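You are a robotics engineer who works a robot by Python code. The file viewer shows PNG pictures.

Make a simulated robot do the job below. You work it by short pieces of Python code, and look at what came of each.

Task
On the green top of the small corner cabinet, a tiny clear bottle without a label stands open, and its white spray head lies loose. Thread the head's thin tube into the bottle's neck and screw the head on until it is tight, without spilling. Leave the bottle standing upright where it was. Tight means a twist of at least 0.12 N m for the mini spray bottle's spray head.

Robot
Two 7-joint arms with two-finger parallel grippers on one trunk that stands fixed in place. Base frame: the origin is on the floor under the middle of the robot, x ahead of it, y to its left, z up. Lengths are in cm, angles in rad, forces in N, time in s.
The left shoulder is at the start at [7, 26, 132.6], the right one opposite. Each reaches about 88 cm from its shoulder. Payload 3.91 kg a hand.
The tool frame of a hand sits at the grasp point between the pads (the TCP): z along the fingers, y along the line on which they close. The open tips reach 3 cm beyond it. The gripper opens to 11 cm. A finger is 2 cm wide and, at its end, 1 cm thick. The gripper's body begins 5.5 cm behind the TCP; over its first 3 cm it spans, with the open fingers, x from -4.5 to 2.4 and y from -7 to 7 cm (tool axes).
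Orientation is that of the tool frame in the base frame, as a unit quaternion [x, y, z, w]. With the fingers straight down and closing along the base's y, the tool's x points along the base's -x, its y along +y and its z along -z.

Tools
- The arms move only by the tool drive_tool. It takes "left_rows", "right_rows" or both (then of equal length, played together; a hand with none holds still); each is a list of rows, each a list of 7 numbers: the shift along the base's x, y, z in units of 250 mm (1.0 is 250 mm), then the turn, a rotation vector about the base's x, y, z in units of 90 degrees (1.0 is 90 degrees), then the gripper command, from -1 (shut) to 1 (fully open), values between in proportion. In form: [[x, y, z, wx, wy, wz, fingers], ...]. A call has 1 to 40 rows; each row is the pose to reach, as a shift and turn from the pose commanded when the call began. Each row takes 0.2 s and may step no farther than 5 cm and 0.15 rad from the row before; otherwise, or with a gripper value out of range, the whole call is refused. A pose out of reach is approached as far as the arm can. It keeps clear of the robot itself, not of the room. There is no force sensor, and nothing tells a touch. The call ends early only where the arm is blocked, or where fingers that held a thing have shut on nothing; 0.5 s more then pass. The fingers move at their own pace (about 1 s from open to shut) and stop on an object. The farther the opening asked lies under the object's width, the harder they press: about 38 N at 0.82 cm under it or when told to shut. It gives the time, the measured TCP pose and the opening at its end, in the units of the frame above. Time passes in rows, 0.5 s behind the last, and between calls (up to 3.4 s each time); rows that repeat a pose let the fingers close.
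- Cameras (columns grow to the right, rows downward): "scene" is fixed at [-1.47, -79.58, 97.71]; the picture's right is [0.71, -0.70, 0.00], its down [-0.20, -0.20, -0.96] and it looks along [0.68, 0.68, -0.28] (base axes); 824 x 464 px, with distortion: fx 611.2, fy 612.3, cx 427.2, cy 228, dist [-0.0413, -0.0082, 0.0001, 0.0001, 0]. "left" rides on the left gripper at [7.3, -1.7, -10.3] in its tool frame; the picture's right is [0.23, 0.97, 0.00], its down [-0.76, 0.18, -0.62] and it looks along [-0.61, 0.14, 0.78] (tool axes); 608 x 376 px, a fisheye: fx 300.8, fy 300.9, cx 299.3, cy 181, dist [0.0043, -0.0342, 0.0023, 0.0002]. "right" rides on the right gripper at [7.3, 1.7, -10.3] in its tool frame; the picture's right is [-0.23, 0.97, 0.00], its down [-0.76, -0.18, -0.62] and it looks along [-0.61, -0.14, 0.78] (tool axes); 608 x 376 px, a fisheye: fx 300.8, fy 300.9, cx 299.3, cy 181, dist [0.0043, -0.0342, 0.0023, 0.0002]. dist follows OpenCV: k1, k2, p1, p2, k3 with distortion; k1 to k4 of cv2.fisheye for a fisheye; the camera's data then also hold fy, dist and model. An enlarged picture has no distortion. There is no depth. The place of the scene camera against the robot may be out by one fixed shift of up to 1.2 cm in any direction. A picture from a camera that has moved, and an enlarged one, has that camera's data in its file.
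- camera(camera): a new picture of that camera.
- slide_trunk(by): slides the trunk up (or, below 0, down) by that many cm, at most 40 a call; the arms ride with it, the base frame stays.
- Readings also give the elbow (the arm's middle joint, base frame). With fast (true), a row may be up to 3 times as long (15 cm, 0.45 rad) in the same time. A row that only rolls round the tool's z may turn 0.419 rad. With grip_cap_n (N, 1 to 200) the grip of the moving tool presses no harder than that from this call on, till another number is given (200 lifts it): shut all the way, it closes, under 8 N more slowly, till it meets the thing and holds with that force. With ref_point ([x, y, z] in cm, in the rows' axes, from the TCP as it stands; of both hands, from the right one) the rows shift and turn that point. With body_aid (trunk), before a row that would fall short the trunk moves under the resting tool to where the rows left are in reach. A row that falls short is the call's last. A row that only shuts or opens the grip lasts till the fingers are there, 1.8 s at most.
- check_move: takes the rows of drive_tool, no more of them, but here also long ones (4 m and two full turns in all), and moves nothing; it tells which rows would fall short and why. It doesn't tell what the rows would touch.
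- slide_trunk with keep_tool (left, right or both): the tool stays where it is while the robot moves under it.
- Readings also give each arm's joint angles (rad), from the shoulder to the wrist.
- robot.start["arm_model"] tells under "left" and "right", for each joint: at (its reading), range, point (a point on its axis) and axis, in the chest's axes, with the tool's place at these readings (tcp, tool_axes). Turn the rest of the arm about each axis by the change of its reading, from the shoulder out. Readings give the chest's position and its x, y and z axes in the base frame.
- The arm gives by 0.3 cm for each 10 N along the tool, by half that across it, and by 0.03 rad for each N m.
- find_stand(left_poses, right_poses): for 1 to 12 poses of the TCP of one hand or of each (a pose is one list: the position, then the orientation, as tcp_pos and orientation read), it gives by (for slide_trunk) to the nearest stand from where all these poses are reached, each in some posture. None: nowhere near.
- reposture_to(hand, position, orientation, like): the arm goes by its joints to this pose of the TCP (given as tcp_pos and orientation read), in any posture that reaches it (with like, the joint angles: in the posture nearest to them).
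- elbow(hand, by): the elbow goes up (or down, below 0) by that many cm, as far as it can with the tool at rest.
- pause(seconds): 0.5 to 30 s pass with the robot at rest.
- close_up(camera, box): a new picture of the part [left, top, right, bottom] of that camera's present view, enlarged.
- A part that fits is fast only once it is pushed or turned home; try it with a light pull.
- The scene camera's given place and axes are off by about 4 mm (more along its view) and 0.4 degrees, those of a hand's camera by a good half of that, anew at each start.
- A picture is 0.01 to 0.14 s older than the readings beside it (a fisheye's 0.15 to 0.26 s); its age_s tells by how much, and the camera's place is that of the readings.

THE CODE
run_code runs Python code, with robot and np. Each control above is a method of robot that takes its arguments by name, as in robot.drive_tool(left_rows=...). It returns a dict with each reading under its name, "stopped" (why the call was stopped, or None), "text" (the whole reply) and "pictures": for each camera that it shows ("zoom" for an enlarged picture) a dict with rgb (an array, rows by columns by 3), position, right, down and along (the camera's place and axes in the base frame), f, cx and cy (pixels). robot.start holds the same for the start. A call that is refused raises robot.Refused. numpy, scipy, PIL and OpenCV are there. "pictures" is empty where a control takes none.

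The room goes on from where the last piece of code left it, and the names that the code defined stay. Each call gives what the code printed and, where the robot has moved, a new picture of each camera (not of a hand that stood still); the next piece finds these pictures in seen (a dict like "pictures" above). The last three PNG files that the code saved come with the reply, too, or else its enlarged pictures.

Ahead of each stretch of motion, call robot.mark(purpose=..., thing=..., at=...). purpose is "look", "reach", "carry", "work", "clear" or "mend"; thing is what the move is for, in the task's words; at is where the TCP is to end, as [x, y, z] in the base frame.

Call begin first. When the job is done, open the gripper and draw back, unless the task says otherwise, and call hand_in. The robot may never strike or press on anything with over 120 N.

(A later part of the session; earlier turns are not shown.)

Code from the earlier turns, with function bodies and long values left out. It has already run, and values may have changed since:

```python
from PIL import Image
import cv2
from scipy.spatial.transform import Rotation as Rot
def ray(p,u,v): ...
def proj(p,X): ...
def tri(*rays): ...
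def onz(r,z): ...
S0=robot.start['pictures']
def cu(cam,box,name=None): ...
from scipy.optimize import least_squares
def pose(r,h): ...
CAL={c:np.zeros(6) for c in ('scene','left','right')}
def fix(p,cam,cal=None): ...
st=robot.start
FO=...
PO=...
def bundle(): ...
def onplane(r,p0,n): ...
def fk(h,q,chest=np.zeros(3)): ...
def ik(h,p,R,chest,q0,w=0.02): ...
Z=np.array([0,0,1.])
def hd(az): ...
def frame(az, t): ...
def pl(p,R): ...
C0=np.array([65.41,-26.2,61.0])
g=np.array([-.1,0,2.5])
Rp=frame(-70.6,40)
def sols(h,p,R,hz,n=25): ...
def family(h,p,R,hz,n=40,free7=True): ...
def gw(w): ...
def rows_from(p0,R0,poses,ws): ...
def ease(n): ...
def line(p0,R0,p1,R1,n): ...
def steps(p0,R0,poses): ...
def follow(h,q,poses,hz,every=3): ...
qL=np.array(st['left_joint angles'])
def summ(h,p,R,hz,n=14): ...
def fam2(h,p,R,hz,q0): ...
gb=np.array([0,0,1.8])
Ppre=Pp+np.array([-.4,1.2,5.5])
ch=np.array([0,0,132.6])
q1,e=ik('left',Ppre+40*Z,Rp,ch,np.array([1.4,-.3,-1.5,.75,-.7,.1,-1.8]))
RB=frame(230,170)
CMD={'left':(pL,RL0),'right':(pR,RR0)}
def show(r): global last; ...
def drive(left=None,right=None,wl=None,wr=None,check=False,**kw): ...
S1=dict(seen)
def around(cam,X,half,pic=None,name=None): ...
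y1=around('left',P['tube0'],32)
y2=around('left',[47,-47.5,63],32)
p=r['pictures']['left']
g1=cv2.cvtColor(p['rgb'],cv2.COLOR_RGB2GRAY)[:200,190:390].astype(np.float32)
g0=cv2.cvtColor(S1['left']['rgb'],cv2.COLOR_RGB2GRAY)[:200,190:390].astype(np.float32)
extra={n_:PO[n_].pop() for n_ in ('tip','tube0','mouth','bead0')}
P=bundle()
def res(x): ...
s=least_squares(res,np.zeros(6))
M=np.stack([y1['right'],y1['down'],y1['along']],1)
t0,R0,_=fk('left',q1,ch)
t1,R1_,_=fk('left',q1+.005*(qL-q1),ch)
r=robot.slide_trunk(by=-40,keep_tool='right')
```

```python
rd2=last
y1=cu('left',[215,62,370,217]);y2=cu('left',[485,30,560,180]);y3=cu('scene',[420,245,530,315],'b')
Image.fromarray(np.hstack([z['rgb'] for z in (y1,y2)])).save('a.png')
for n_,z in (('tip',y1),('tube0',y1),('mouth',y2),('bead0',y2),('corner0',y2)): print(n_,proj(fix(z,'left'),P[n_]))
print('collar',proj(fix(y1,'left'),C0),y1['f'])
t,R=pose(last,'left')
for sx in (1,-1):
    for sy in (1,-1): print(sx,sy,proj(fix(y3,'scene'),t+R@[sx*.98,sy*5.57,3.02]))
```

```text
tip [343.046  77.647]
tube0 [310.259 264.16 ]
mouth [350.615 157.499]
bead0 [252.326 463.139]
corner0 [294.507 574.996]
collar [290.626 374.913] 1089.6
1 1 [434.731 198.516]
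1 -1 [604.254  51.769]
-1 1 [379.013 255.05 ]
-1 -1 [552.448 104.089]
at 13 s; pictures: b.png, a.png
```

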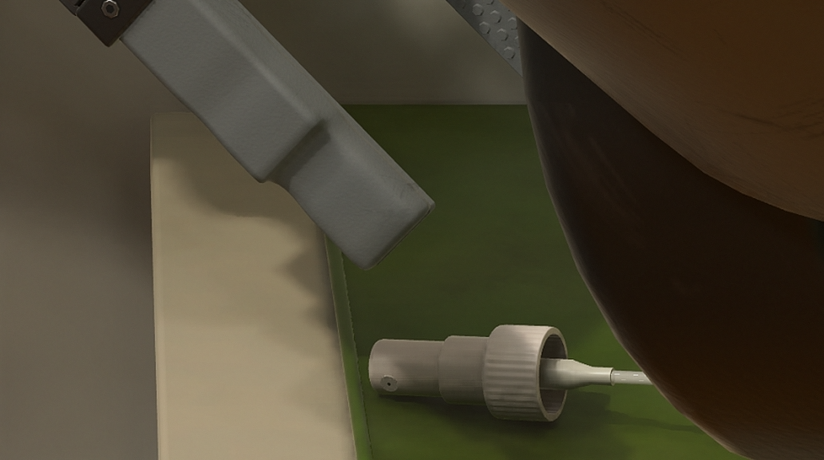

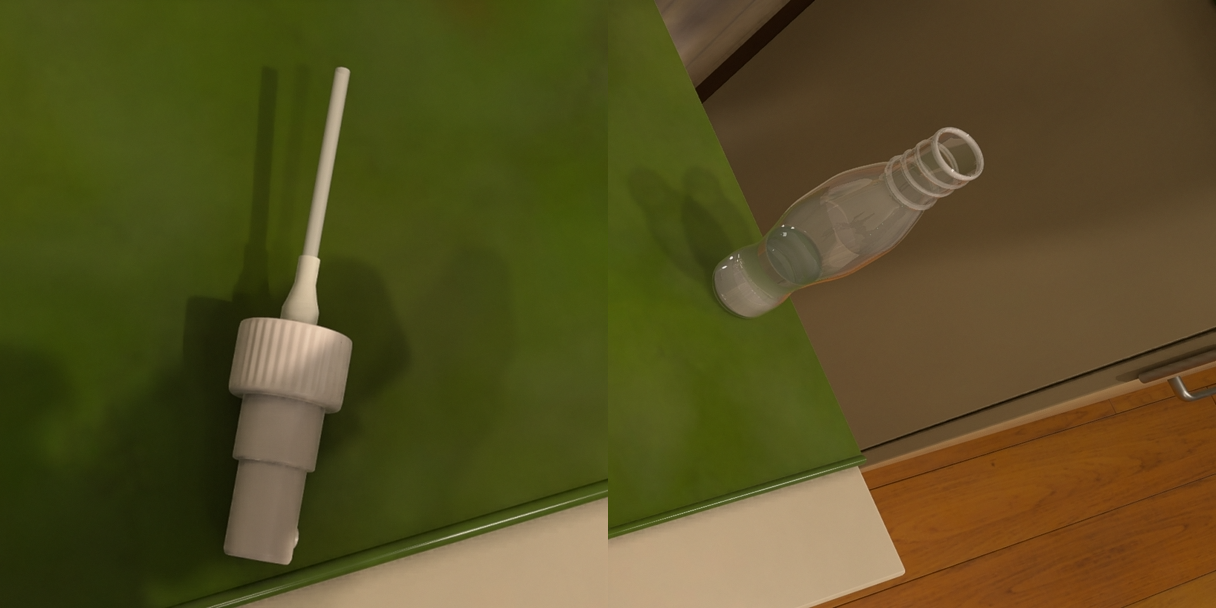

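```python
PO['tip'].append(('left',y1,342.5,70));PO['tube0'].append(('left',y1,310,258));PO['mouth'].append(('left',y2,350,154));PO['bead0'].append(('left',y2,255,459));PO['corner0'].append(('left',y2,296,572))
FO.append(('scene',y3,rd2,'left',1,1,436,204))
P=bundle()
a=P['tip']-P['tube0'];a/=np.linalg.norm(a);print(a)
C0=onz(ray(fix(y1,'left'),291,366),P['tip'][2]-5.89*a[2]);print(C0,P['tip']-5.89*a)
B=P['mouth']*[1,1,0]
Pp=C0-Rp@g;Pp[2]=P['corner0'][2]+.19+2.695+.22;print(Pp)
PB=B+63.6*Z-RB@gb;PBpre=PB-4.5*RB[:,2];print(PB,PBpre)
n=14
Lp=line(*CMD['left'],Pp,Rp,n);Rr=line(*CMD['right'],PBpre,RB,n)
ok=drive(Lp,Rr,4.5,6.5,check=True)
if ok:
    robot.mark(purpose='reach',thing='white spray head and tiny clear bottle',at=Pp.tolist())
    r=drive(Lp,Rr,4.5,6.5)
```

```text
scene right 0.026; scene right 0.03; scene right 0.039; scene left 0.029; scene left 0.031; scene left 0.065; right right 0.008; right right 0.011; right right 0.014; right right 0.013; left left 0.005; left left 0.008; left left 0.005; left left 0.006; scene left 0.105; mouth scene 0.032; mouth right 0.041; mouth left 0.031; mouth left 0.043; tip scene 0.017; tip left 0.016; tip left 0.024; tube0 scene 0.023; tube0 left 0.043; tube0 left 0.011; bead0 scene 0.015; bead0 right 0.025; bead0 left 0.066; bead0 left 0.043; corner0 scene 0.022; corner0 right 0.005; corner0 left 0.035; corner0 left 0.015; corner1 scene 0.017; corner1 left 0.014; bead1 scene 0.014; bead1 left 0.038; 
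 {'scene': array([ 0.173,  0.716, -0.671,  0.005, -0.002, -0.001]), 'left': array([ 0.153, -0.281, -0.403, -0.   , -0.005, -0.001]), 'right': array([ 0.033, -0.068, -0.2  , -0.001,  0.004, -0.   ])} [2.961 0.982 0.068] 13.472593726785016
mouth [ 48.813 -48.27   66.692] [0.056 0.074 0.076]
tip [ 67.387 -31.705  61.973] [0.052 0.067 0.08 ]
tube0 [ 66.152 -28.211  61.484] [0.05  0.062 0.082]
bead0 [ 41.878 -44.442  60.019] [0.057 0.073 0.083]
corner0 [ 38.663 -41.344  59.695] [0.056 0.069 0.084]
corner1 [75.225 -4.571 59.726] [0.096 0.064 0.09 ]
bead1 [78.433 -7.759 59.999] [0.099 0.065 0.089]
[ 0.33  -0.935  0.131]
[ 65.464 -26.251  61.202] [ 65.441 -26.2    61.202]
[ 64.849 -24.505  62.8  ]
[ 47.673 -49.628  63.913] [ 44.825 -53.022  64.694]
every row is in reach
t 16.3 stopped None chest [0.02, -0.08, 92.57]
left [64.81, -24.59, 62.8] [0.74, -0.523, 0.346, 0.245] w 4.45 q [1.342, -0.344, -1.623, 0.553, -0.578, 0.169, -1.895] elb [40.59, 10.33, 84.59]
right [44.77, -52.96, 64.66] [-0.324, 0.694, 0.272, 0.583] w 6.46 q [0.14, 1.491, -0.955, 1.491, 0.51, 0.888, 1.314] elb [9.51, -63.38, 87.33]
["left joints allow a turn about the tool's z of: [1.92, -1.571]", "right joints allow a turn about the tool's z of: [1.745, -4.363]"]
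left err [-0.039 -0.085 -0.   ] [-0.003 -0.     0.001]
right err [-0.055  0.062 -0.034] [ 0.001 -0.001  0.001]
at 16 s; pictures: scene, right, left
```

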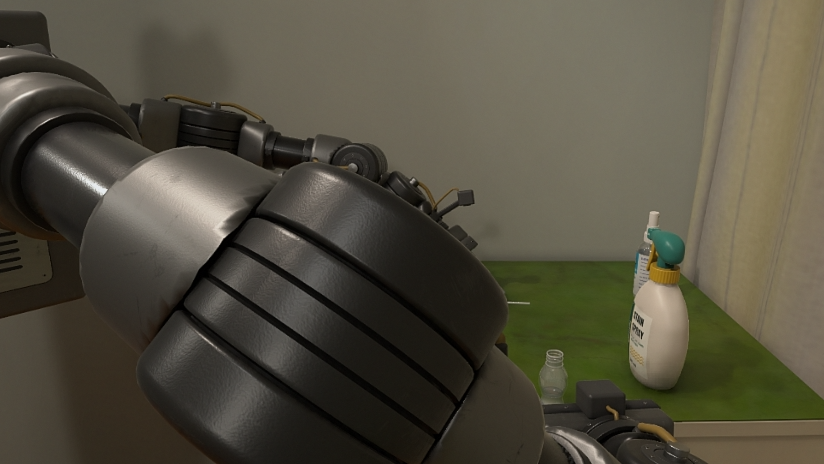

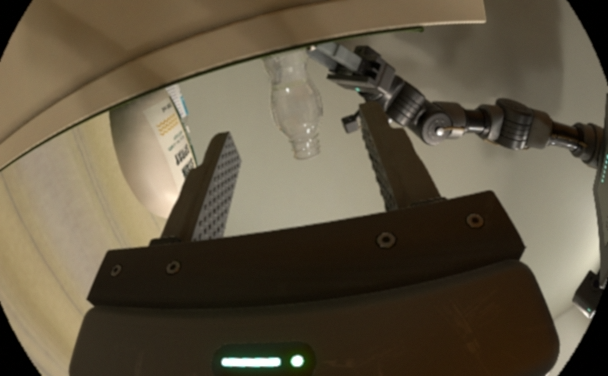

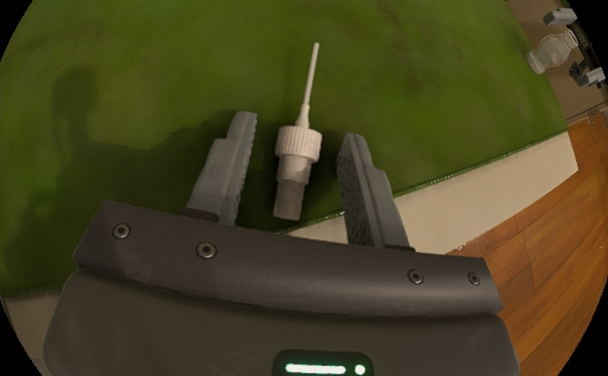

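```python
def circ(c,ax,r,n=48):
    ax=np.array(ax,float);u=np.cross(ax,[1,0.1,0.2]);u/=np.linalg.norm(u);v=np.cross(ax,u)
    return np.array([c+r*(np.cos(t)*u+np.sin(t)*v) for t in np.linspace(0,2*np.pi,n)])
def overlay(z,cam,curves,gain=1.3):
    im=np.clip(z['rgb'].astype(float)*gain,0,255).astype(np.uint8);f=fix(z,cam)
    for c in curves:
        for u,v in np.atleast_2d(proj(f,c)):
            if abs(u)<5000 and abs(v)<5000: cv2.circle(im,(int(round(u)),int(round(v))),1,(255,0,0),-1)
    return im
y1=cu('left',[215,70,385,230]);y2=cu('right',[230,40,360,170])
t,R=pose(last,'left')
i1=overlay(y1,'left',[circ(C0+.7*a,a,1.08),circ(C0-.7*a,a,1.08),[t+R@[sx,sy*2.29,2.97] for sx in(1,-1) for sy in (1,-1)]])
i2=overlay(y2,'right',[circ(P['mouth'],Z,.9),circ(B+63.7*Z,Z,1.6),circ(B+65.52*Z,Z,.98)])
Image.fromarray(np.hstack([i1,i2])).save('a.png')
```

```text
at 16 s; pictures: a.png
```

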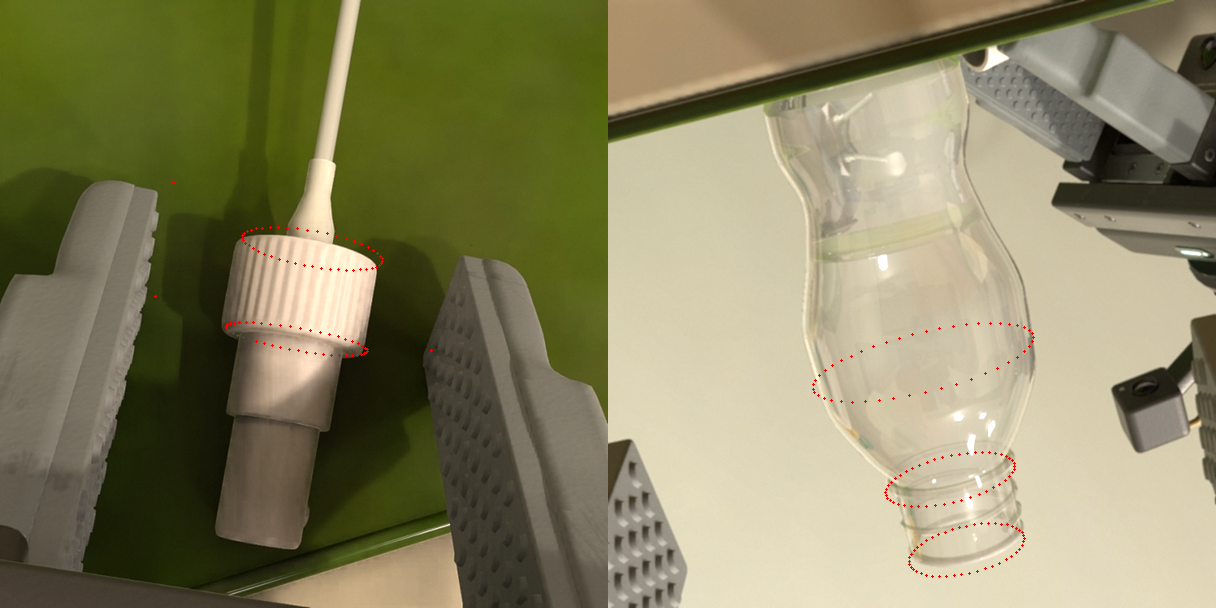

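```python
PB=B+63.5*Z-RB@gb
Rr=line(*CMD['right'],PB,RB,6)+[(PB,RB)]*8
Lp=[CMD['left']]*14
robot.mark(purpose='reach',thing='white spray head and tiny clear bottle',at=PB.tolist())
r=drive(Lp,Rr,0,[5.5]*6+[0]*8,grip_cap_n=20)
y1=cu('left',[215,30,385,230]);y2=cu('right',[215,50,385,230])
Image.fromarray(np.hstack([y1['rgb'],overlay(y2,'right',[circ(P['mouth'],Z,.9),circ(B+65.52*Z,Z,.98)])])).save('a.png')
```

```text
t 20.7 stopped None chest [0.03, -0.08, 92.57]
left [64.78, -24.48, 62.73] [0.741, -0.523, 0.346, 0.243] w 2.02 q [1.342, -0.347, -1.625, 0.55, -0.578, 0.169, -1.895] elb [40.8, 9.89, 84.71]
right [47.74, -49.45, 63.66] [-0.323, 0.695, 0.272, 0.582] w 3.08 q [0.243, 1.424, -0.941, 1.534, 0.311, 0.808, 1.204] elb [10.95, -63.02, 84.85]
["left joints allow a turn about the tool's z of: [1.92, -1.571]", "right joints allow a turn about the tool's z of: [2.618, -4.189]"]
left err [-0.069  0.025 -0.07 ] [ 0.001 -0.002  0.004]
right err [ 0.067  0.178 -0.153] [ 0.001  0.002 -0.001]
at 21 s; pictures: scene, right, left, a.png
```

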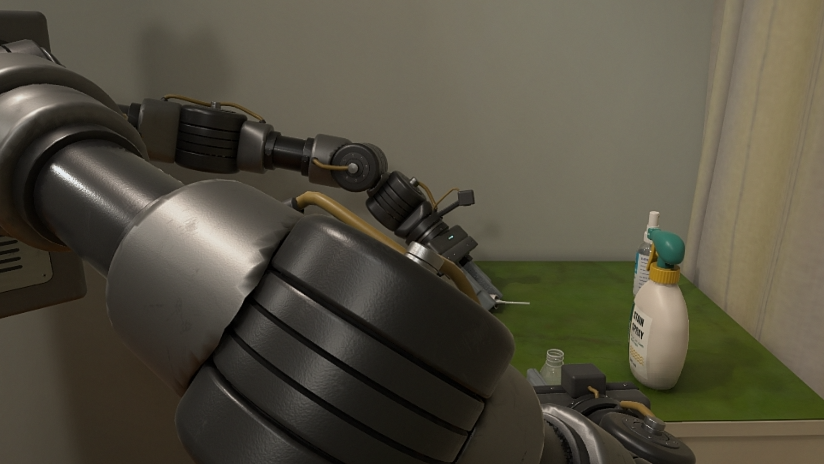

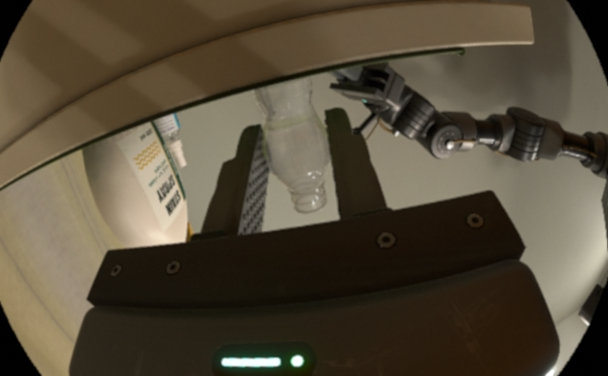

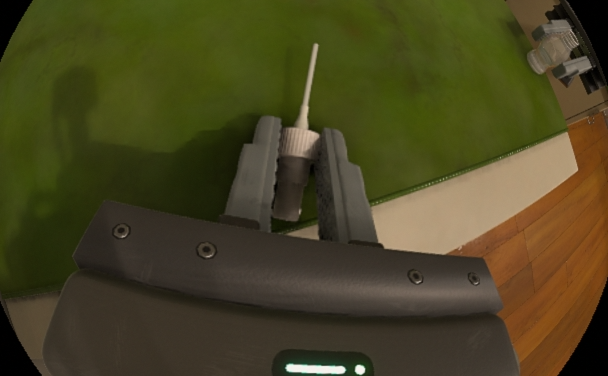

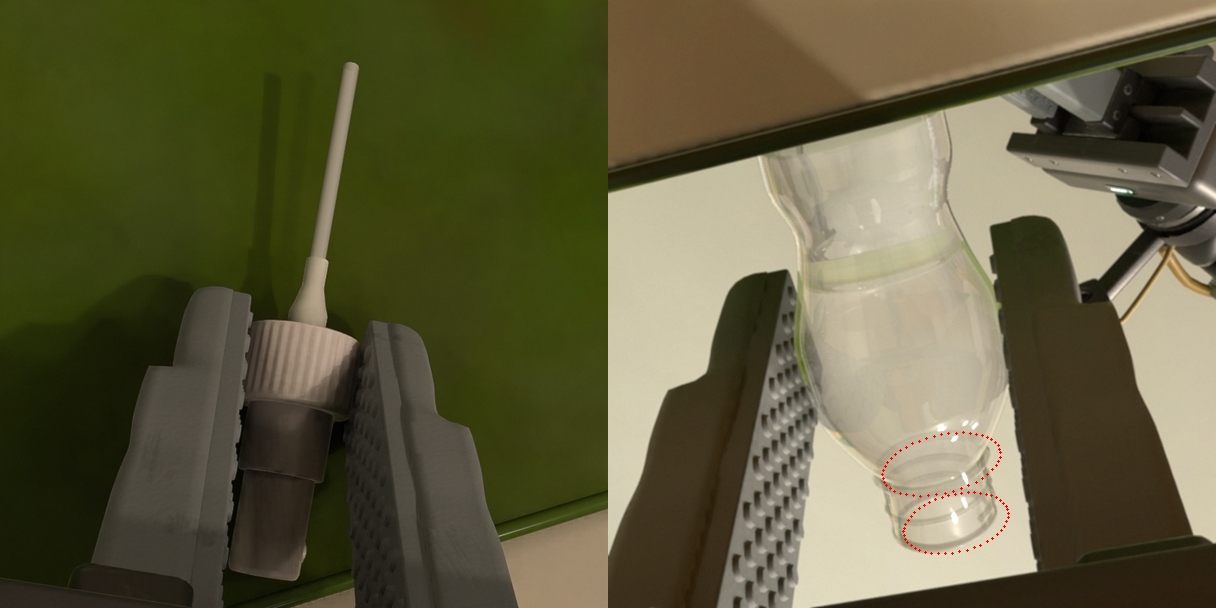

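```python
gh=Rp.T@(C0-Pp);gh[1]=0;ah=Rp.T@a;ah[1]=0;ah/=np.linalg.norm(ah)
gm=RB.T@(P['mouth']-PB);print(gh,ah,np.degrees(np.arctan2(ah[0],ah[2])),gm)
def roll(R,ang): return R@Rot.from_rotvec([0,0,ang]).as_matrix()
print(drive([(Pp,roll(Rp,-.3*i)) for i in range(1,14)],None,0,check=True))
TH=np.degrees(np.arctan2(ah[0],ah[2]))
Wi=np.array([53,-30,0.]);ZM=73.0
RW=frame(255,170);Ri=frame(115,90+TH)
def sm(x): x=np.clip(x,0,1);return x*x*(3-2*x)
n=28;Lp=[];Rr=[]
Cpre=Wi+(ZM+1.6+5.89)*Z
Rend=roll(Ri,np.pi);rv=Rot.from_matrix(Rend@Rp.T).as_rotvec()
es=np.concatenate([[0,0],ease(n-3),[1]])
for i in range(n):
    s=(i+1)/n;e=es[i]
    R=roll(Rot.from_rotvec(e*rv).as_matrix()@Rp,-np.pi*e)
    c=C0+(Cpre-C0)*[sm((s-.1)/.9),sm((s-.1)/.9),sm(s/.55)]
    Lp.append((c-R@gh,R))
    R=frame(230+25*sm((s-.15)/.7),170)
    m_=P['mouth']+(Wi+ZM*Z-P['mouth'])*[sm((s-.15)/.7),sm((s-.15)/.7),sm(s/.33)]
    Rr.append((m_-R@gm,R))
print(steps(*CMD['left'],Lp),steps(*CMD['right'],Rr))
for i in range(0,n,2):
    (p,R),(p2,R2)=Lp[i],Rr[i];print(i,'tip',p+R@(gh+5.89*ah),'camL',p+R@[8,-1.9,-11.3],'mouth',p2+R2@gm,'camR',p2+R2@[8,1.9,-11.3])
follow('left',last['left_joint angles'],Lp,92.6);follow('right',last['right_joint angles'],Rr,92.6)
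drive(Lp,Rr,0,0,check=True)
```

```text
[-0.035  0.     2.445] [0.738 0.    0.675] 47.51940164360671 [-3.144  0.     1.246]
left hand would fall short: row 11, 12, 13 (row 11: joint 2, 3, 7 at its end (1 is at the shoulder); short by 0.2 cm and 0.908 rad; another posture of the arm reaches the last pose; with body_aid the robot looks for a place from which the rows are in reach)
False
(np.float64(1.9354530991382854), 0.13944178650930783) (np.float64(1.4167104820423246), 0.03327688019770563)
0 tip [ 67.404 -31.759  62.206] camL [ 65.474 -20.559  76.426] mouth [ 48.813 -48.27   66.898] camR [ 38.172 -57.995  58.102]
2 tip [ 67.595 -31.688  63.876] camL [ 65.79  -20.39   78.034] mouth [ 48.813 -48.27   68.255] camR [ 38.172 -57.995  59.459]
4 tip [ 68.25  -31.329  66.607] camL [ 66.973 -19.487  80.372] mouth [ 48.833 -48.181  70.234] camR [ 38.213 -57.929  61.439]
6 tip [ 68.549 -30.838  69.779] camL [ 67.665 -18.274  82.921] mouth [ 49.045 -47.258  72.068] camR [ 38.642 -57.238  63.272]
8 tip [ 68.301 -30.314  72.922] camL [ 67.512 -17.013  85.323] mouth [ 49.443 -45.519  72.987] camR [ 39.464 -55.922  64.192]
10 tip [ 67.527 -29.799  75.573] camL [ 66.522 -15.809  87.175] mouth [ 49.975 -43.198  73.   ] camR [ 40.587 -54.138  64.204]
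12 tip [ 66.269 -29.337  77.281] camL [ 64.748 -14.769  88.088] mouth [ 50.587 -40.528  73.   ] camR [ 41.915 -52.044  64.204]
14 tip [ 64.597 -28.974  77.602] camL [ 62.293 -13.994  87.682] mouth [ 51.226 -37.741  73.   ] camR [ 43.339 -49.809  64.204]
16 tip [ 62.604 -28.752  76.762] camL [ 59.305 -13.566  86.241] mouth [ 51.838 -35.071  73.   ] camR [ 44.736 -47.617  64.204]
18 tip [ 60.406 -28.7    75.971] camL [ 55.973 -13.54   85.019] mouth [ 52.37 -32.75  73.  ] camR [ 45.974 -45.67   64.204]
20 tip [ 58.143 -28.835  75.324] camL [ 52.517 -13.941  84.148] mouth [ 52.768 -31.012  73.   ] camR [ 46.914 -44.186  64.204]
22 tip [ 55.967 -29.155  74.866] camL [ 49.177 -14.755  83.691] mouth [ 52.98  -30.089  73.   ] camR [ 47.418 -43.389  64.204]
24 tip [ 54.041 -29.641  74.63 ] camL [ 46.2   -15.932  83.682] mouth [ 53. -30.  73.] camR [ 47.466 -43.311  64.204]
26 tip [ 53.057 -29.983  74.6  ] camL [ 44.758 -16.681  83.847] mouth [ 53. -30.  73.] camR [ 47.466 -43.311  64.204]
0 [ 64.8 -24.5  63. ] [ 1.35 -0.35 -1.62  0.55 -0.58  0.17 -1.89] [41. 10. 85.] 0.0
3 [ 64.8 -24.5  66. ] [ 1.38 -0.32 -1.53  0.63 -0.65  0.1  -1.77] [41. 11. 86.] 0.0
6 [ 63.9 -24.8  71.1] [ 1.41 -0.29 -1.33  0.73 -0.81 -0.06 -1.4 ] [42. 12. 88.] 0.0
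9 [ 62.4 -25.3  76.6] [ 1.43 -0.29 -1.13  0.82 -0.96 -0.23 -0.98] [42. 13. 89.] 0.0
12 [ 60.3 -25.9  80.8] [ 1.44 -0.32 -0.96  0.89 -1.09 -0.38 -0.54] [42. 12. 90.] 0.0
15 [ 58.1 -26.5  82.1] [ 1.39 -0.35 -0.83  0.96 -1.17 -0.54 -0.11] [42. 11. 89.] 0.0
18 [ 55.9 -27.2  82.1] [ 1.33 -0.4  -0.73  1.03 -1.24 -0.7   0.31] [41. 10. 87.] 0.0
21 [ 54.1 -27.8  82.1] [ 1.32 -0.4  -0.77  1.09 -1.27 -0.72  0.82] [40.  9. 86.] 0.0
24 [ 52.7 -28.2  82.1] [ 1.34 -0.4  -0.82  1.13 -1.28 -0.71  1.32] [40.  9. 87.] 0.0
27 [ 52.2 -28.3  82.1] [ 1.34 -0.4  -0.84  1.15 -1.28 -0.71  1.49] [40.  9. 87.] 0.0
0 [ 47.7 -49.6  64. ] [ 0.24  1.43 -0.94  1.53  0.31  0.81  1.21] [ 11. -63.  85.] 0.0
3 [ 47.7 -49.6  66.3] [ 0.25  1.47 -0.93  1.58  0.32  0.79  1.24] [ 10. -63.  87.] 0.0
6 [ 47.9 -48.6  69.2] [ 0.28  1.52 -0.9   1.64  0.28  0.78  1.26] [ 10. -64.  89.] 0.0
9 [ 48.7 -45.9  70.1] [ 0.35  1.49 -0.88  1.68  0.13  0.78  1.2 ] [ 11. -63.  88.] 0.0
12 [ 49.7 -42.1  70.1] [ 0.46  1.41 -0.88  1.7  -0.07  0.78  1.11] [ 12. -63.  86.] 0.0
15 [ 50.8 -38.   70.1] [ 0.59  1.32 -0.9   1.69 -0.24  0.78  1.03] [ 15. -62.  84.] 0.0
18 [ 51.8 -34.4  70.1] [ 0.7   1.24 -0.94  1.68 -0.37  0.78  0.97] [ 18. -61.  83.] 0.0
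21 [ 52.4 -32.1  70.1] [ 0.76  1.18 -0.97  1.66 -0.44  0.78  0.94] [ 20. -60.  82.] 0.0
24 [ 52.5 -31.7  70.1] [ 0.77  1.17 -0.98  1.66 -0.45  0.78  0.94] [ 20. -60.  82.] 0.0
27 [ 52.5 -31.7  70.1] [ 0.77  1.17 -0.98  1.66 -0.45  0.78  0.94] [ 20. -60.  82.] 0.0
left hand would fall short: row 26, 27, 28 (row 26: the arm would meet the robot's body; short by 0.0 cm and 0.855 rad; another posture of the arm reaches the last pose; with body_aid the robot looks for a place from which the rows are in reach)
at 21 s; pictures: scene
```

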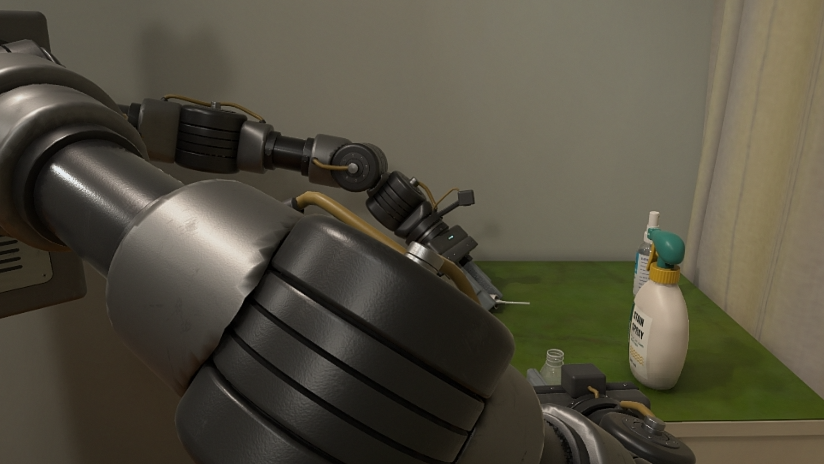

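```python
def rows_from(p0,R0,poses,ws):
    ws=np.broadcast_to(ws,(len(poses),));out=[];prev=np.zeros(3)
    for (p,R),w in zip(poses,ws):
        v=Rot.from_matrix(R@R0.T).as_rotvec();m=np.linalg.norm(v)
        if m>1e-6:
            v2=v*(m-2*np.pi)/m
            if np.linalg.norm(v2-prev)<np.linalg.norm(v-prev): v=v2
        prev=v
        out.append(list(map(float,(p-p0)/25))+list(map(float,v/(np.pi/2)))+[gw(w)])
    return out
drive(Lp,Rr,0,0,check=True)
print(np.round(rows_from(*CMD['left'],Lp,0)[-6:],3))
```

```text
every row is in reach
[[-0.453 -0.137  0.772 -0.488  1.238  1.175 -1.   ]
 [-0.47  -0.143  0.772 -0.518  1.299  1.232 -1.   ]
 [-0.485 -0.147  0.772 -0.549  1.36   1.288 -1.   ]
 [-0.496 -0.151  0.773 -0.57   1.401  1.326 -1.   ]
 [-0.503 -0.153  0.773 -0.58   1.422  1.345 -1.   ]
 [-0.505 -0.154  0.773 -0.58   1.422  1.345 -1.   ]]
at 21 s; pictures: scene
```

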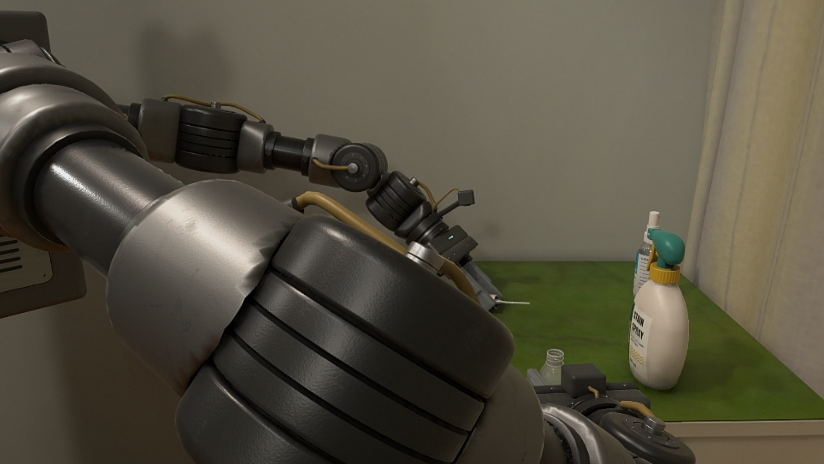

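```python
robot.mark(purpose='carry',thing='white spray head to the neck of the tiny clear bottle',at=Lp[-1][0].tolist())
r=drive(Lp,Rr,0,0)
```

```text
t 26.9 stopped None chest [-0.07, -0.17, 92.9]
left [52.16, -28.35, 82.04] [0.492, 0.771, -0.215, 0.342] w 2.02 q [1.454, -0.337, -1.065, 1.196, -1.168, -0.522, 1.639] elb [41.6, 10.98, 90.2]
right [52.66, -31.63, 69.96] [-0.466, 0.607, 0.392, 0.51] w 3.08 q [0.752, 1.161, -0.949, 1.651, -0.48, 0.784, 0.918] elb [20.2, -59.68, 81.35]
["left joints allow a turn about the tool's z of: [4.014, -1.396]", "right joints allow a turn about the tool's z of: [2.269, -4.189]"]
left err [-0.068 -0.006 -0.076] [-0.    -0.006  0.001]
right err [ 0.119  0.082 -0.161] [0.002 0.    0.001]
at 27 s; pictures: scene, right, left
```

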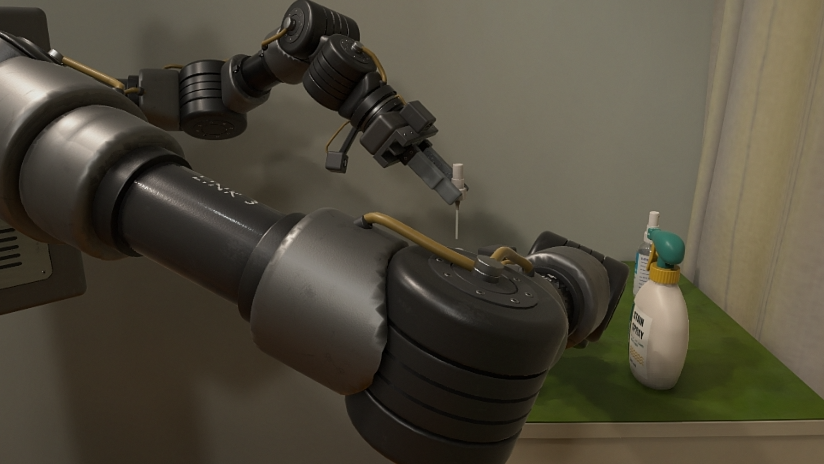

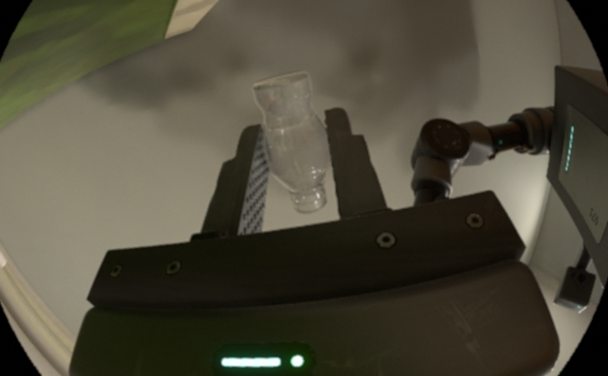

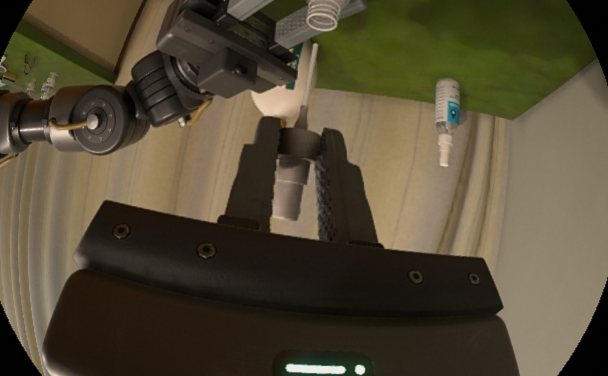

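```python
def model():
    p,R=CMD['left'];p2,R2=CMD['right']
    c=p+R@gh;ax=R@ah;m_=p2+R2@gm
    return c,ax,m_,[circ(c+.7*ax,ax,1.08),circ(c-.7*ax,ax,1.08),circ(c+5.89*ax,ax,.15,8),circ(m_,Z,.9)]
c,ax,m_,cv=model()
y1=cu('left',[265,0,375,90]);y2=cu('scene',[375,158,545,256])
Image.fromarray(overlay(y1,'left',cv)).save('a.png');Image.fromarray(overlay(y2,'scene',cv)).save('b.png')
print(y1['f'],y2['f'],proj(fix(y1,'left'),[c+5.89*ax,m_]),proj(fix(y2,'scene'),[c-3.66*ax,c+5.89*ax,m_]))
```

```text
1422.0 2868.4 [[273.294 334.84 ]
 [297.053 196.298]] [[398.1    30.172]
 [393.221 379.084]
 [392.436 435.256]]
at 27 s; pictures: a.png, b.png
```

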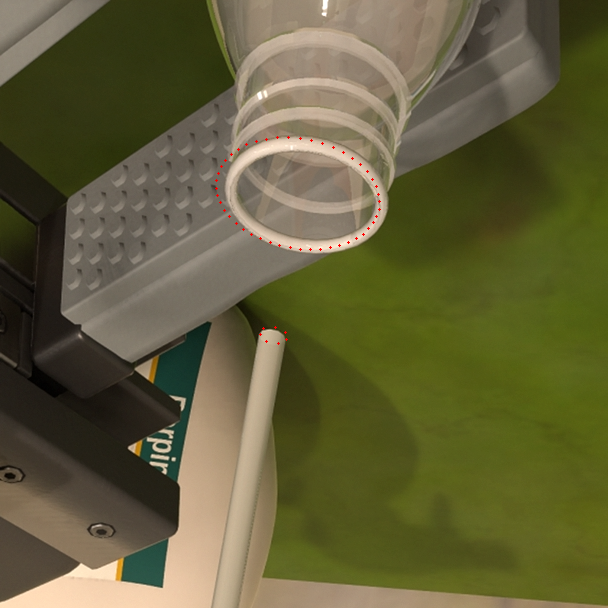

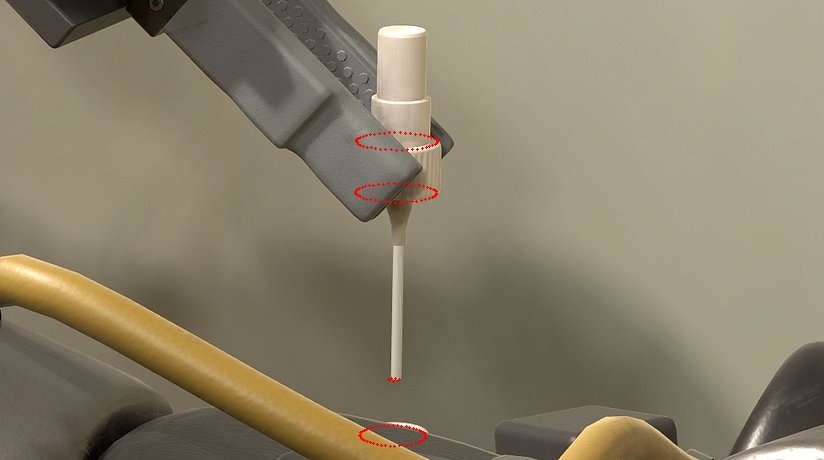

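```python
fl=fix(y1,'left');fs=fix(y2,'scene')
tip,e1=tri(ray(fl,272,334),ray(fs,396.5,379));mo,e2=tri(ray(fl,306,196),ray(fs,395.5,432));print(tip,e1,mo,e2)
d=(mo-tip)*[1,1,0];print(d)
p,R=CMD['left'];p2,R2=CMD['right']
n=9
Lp=[(p+d*min(1,s*4)-3.6*s*Z,R) for s in ease(n)];Rr=[(p2+2.5*s*Z,R2) for s in ease(n)]
if drive(Lp,Rr,0,0,check=True):
    robot.mark(purpose='work',thing="spray head's thin tube into the bottle's neck",at=Lp[-1][0].tolist())
    r=drive(Lp,Rr,0,0)
def look3(hl=55,hr=50,hs=60,curves=None):
    global y1,y2,y3
    c,ax,m_,cv=model();pics={k:robot.camera(camera=k)['pictures'][k] for k in ('left','right','scene')}
    y1=around('left',m_,hl,pics['left']);y2=around('right',m_,hr,pics['right']);y3=around('scene',m_+Z,hs,pics['scene'])
    cv=curves or []
    Image.fromarray(np.hstack([overlay(y1,'left',cv),overlay(y2,'right',cv)])).save('a.png');Image.fromarray(overlay(y3,'scene',cv)).save('b.png')
    for k,z in (('left',y1),('right',y2),('scene',y3)): print(k,z['f'],'collar mouth, bottle mouth',proj(fix(z,k),[c+.7*ax,m_]).round(1).tolist())
look3()
```

```text
[ 53.038 -30.072  74.577] [0.029, 0.029] [ 53.117 -29.972  73.01 ] [0.051, 0.051]
[ 0.079  0.1   -0.   ]
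every row is in reach
t 29.0 stopped None chest [-0.07, -0.17, 92.9]
left [52.27, -28.29, 78.34] [0.492, 0.772, -0.215, 0.342] w 2.02 q [1.381, -0.316, -1.11, 1.218, -1.105, -0.548, 1.588] elb [41.55, 11.82, 87.56]
right [52.6, -31.62, 72.59] [-0.467, 0.607, 0.393, 0.51] w 3.08 q [0.773, 1.183, -0.918, 1.691, -0.494, 0.771, 0.967] elb [20.06, -60.1, 82.47]
["left joints allow a turn about the tool's z of: [3.84, -1.222]", "right joints allow a turn about the tool's z of: [2.269, -4.189]"]
left err [-0.037 -0.046 -0.176] [ 0.    -0.005  0.002]
right err [ 0.059  0.092 -0.031] [0.002 0.    0.003]
left 1551.7 collar mouth, bottle mouth [[303.1, 389.5], [302.8, 319.8]]
right 1771.9 collar mouth, bottle mouth [[309.4, 354.1], [299.8, 298.4]]
scene 4192.7 collar mouth, bottle mouth [[412.6, 243.0], [413.2, 280.8]]
at 29 s; pictures: scene, right, left, a.png, b.png
```

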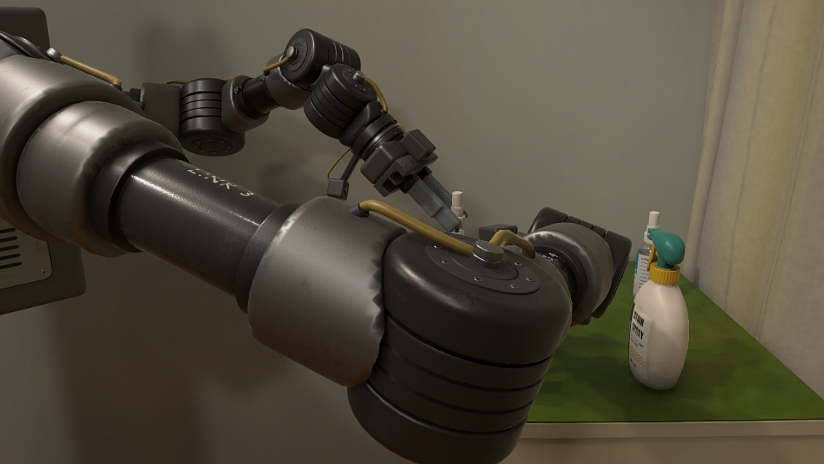

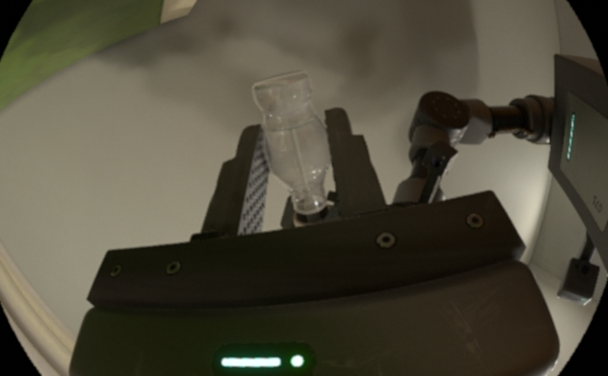

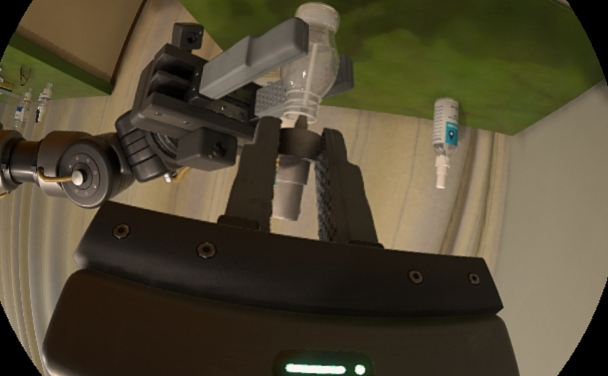

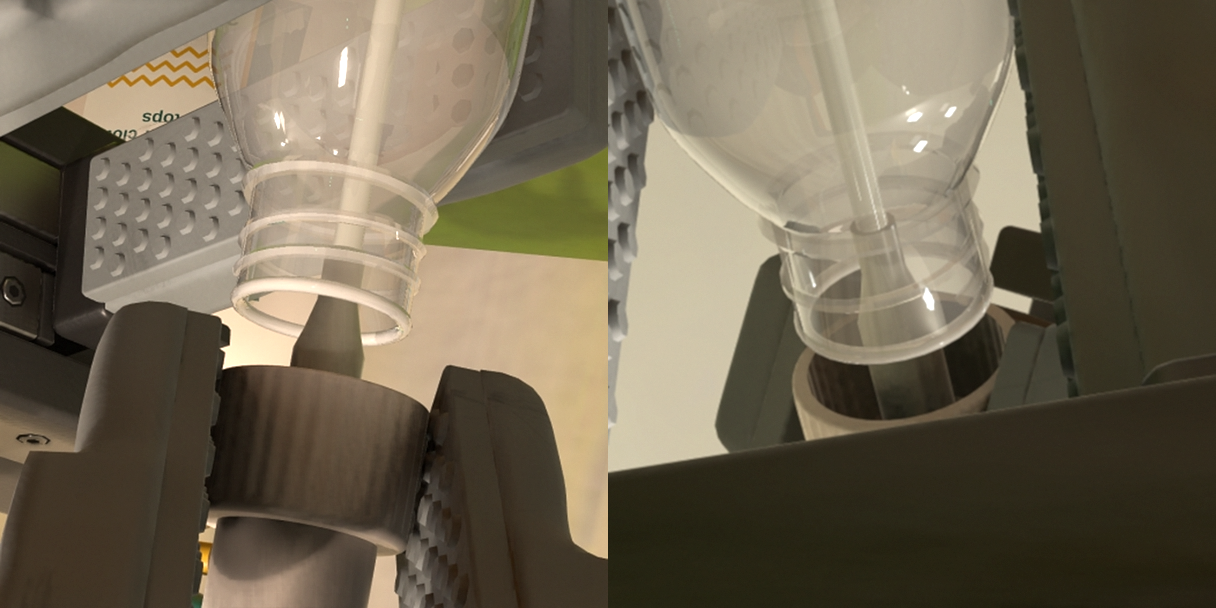

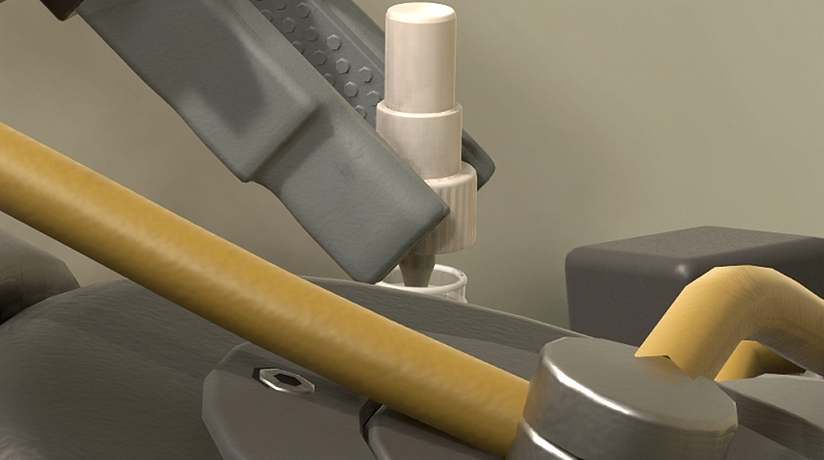

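```python
p,R=CMD['left'];d=np.array([-.065,-.16,0])
Lp=[(p+d*min(1,s*5)-1.3*s*Z,R) for s in (.1,.22,.4,.6,.78,.92,1,1)]
robot.mark(purpose='work',thing="spray head onto the bottle's neck",at=Lp[-1][0].tolist())
r=drive(Lp,None,0)
look3()
```

```text
t 30.7 stopped None chest [-0.07, -0.17, 92.9]
left [52.2, -28.48, 77.48] [0.491, 0.771, -0.219, 0.341] w 2.02 q [1.361, -0.314, -1.121, 1.22, -1.082, -0.553, 1.576] elb [41.9, 11.84, 86.87]
right [52.66, -31.62, 72.14] [-0.467, 0.609, 0.391, 0.508] w 3.08 q [0.775, 1.183, -0.922, 1.691, -0.497, 0.768, 0.963] elb [20.06, -60.1, 82.47]
["left joints allow a turn about the tool's z of: [3.665, -1.222]"]
left err [-0.042 -0.076  0.264] [-0.006  0.    -0.001]
right err [ 0.119  0.092 -0.481] [-0.004  0.003  0.001]
left 1584.3 collar mouth, bottle mouth [[313.7, 254.1], [304.9, 315.4]]
right 1769.7 collar mouth, bottle mouth [[283.0, 245.0], [300.2, 297.7]]
scene 4192.7 collar mouth, bottle mouth [[415.6, 312.9], [413.2, 280.8]]
at 31 s; pictures: scene, left, a.png, b.png
```

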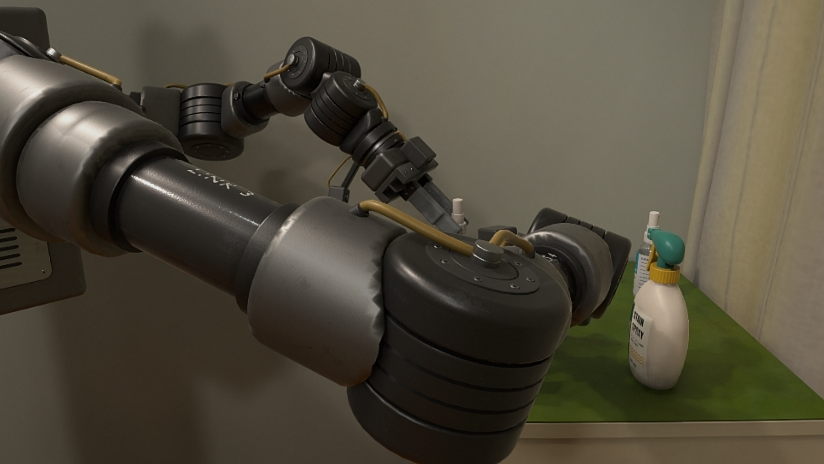

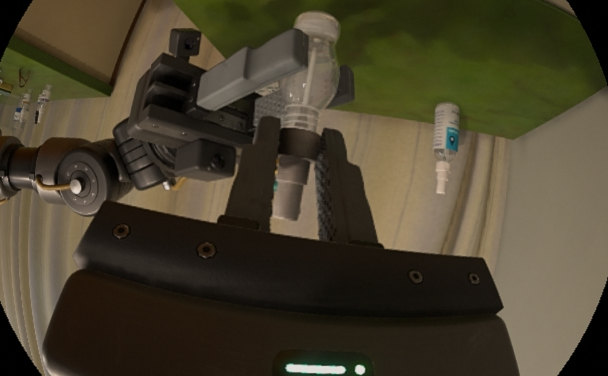

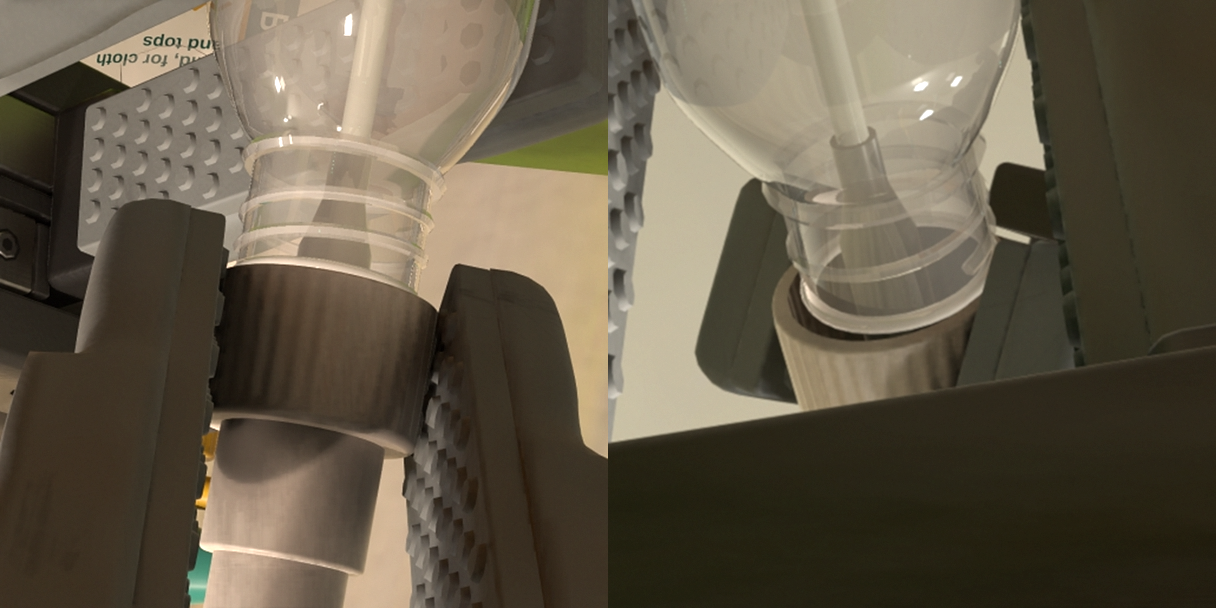

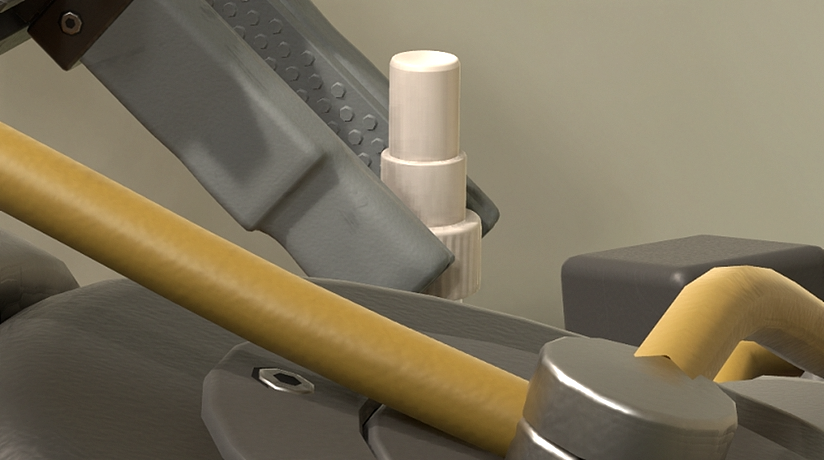

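```python
def big(z,gain=1.5,k=2): return cv2.resize(np.clip(z['rgb'].astype(float)*gain,0,255).astype(np.uint8),None,fx=k,fy=k,interpolation=cv2.INTER_CUBIC)
y1=cu('left',[252,75,352,175]);y2=cu('right',[258,145,358,245]);y3=cu('scene',[400,190,520,257])
Image.fromarray(big(y1)).save('a.png');Image.fromarray(big(y2,1.7)).save('b.png');Image.fromarray(big(y3,1.2)[:,400:1300]).save('c.png')
print(y1['f'],y2['f'],y3['f'])
```

```text
1729.2 1783.6 4192.7
at 31 s; pictures: a.png, b.png, c.png
```

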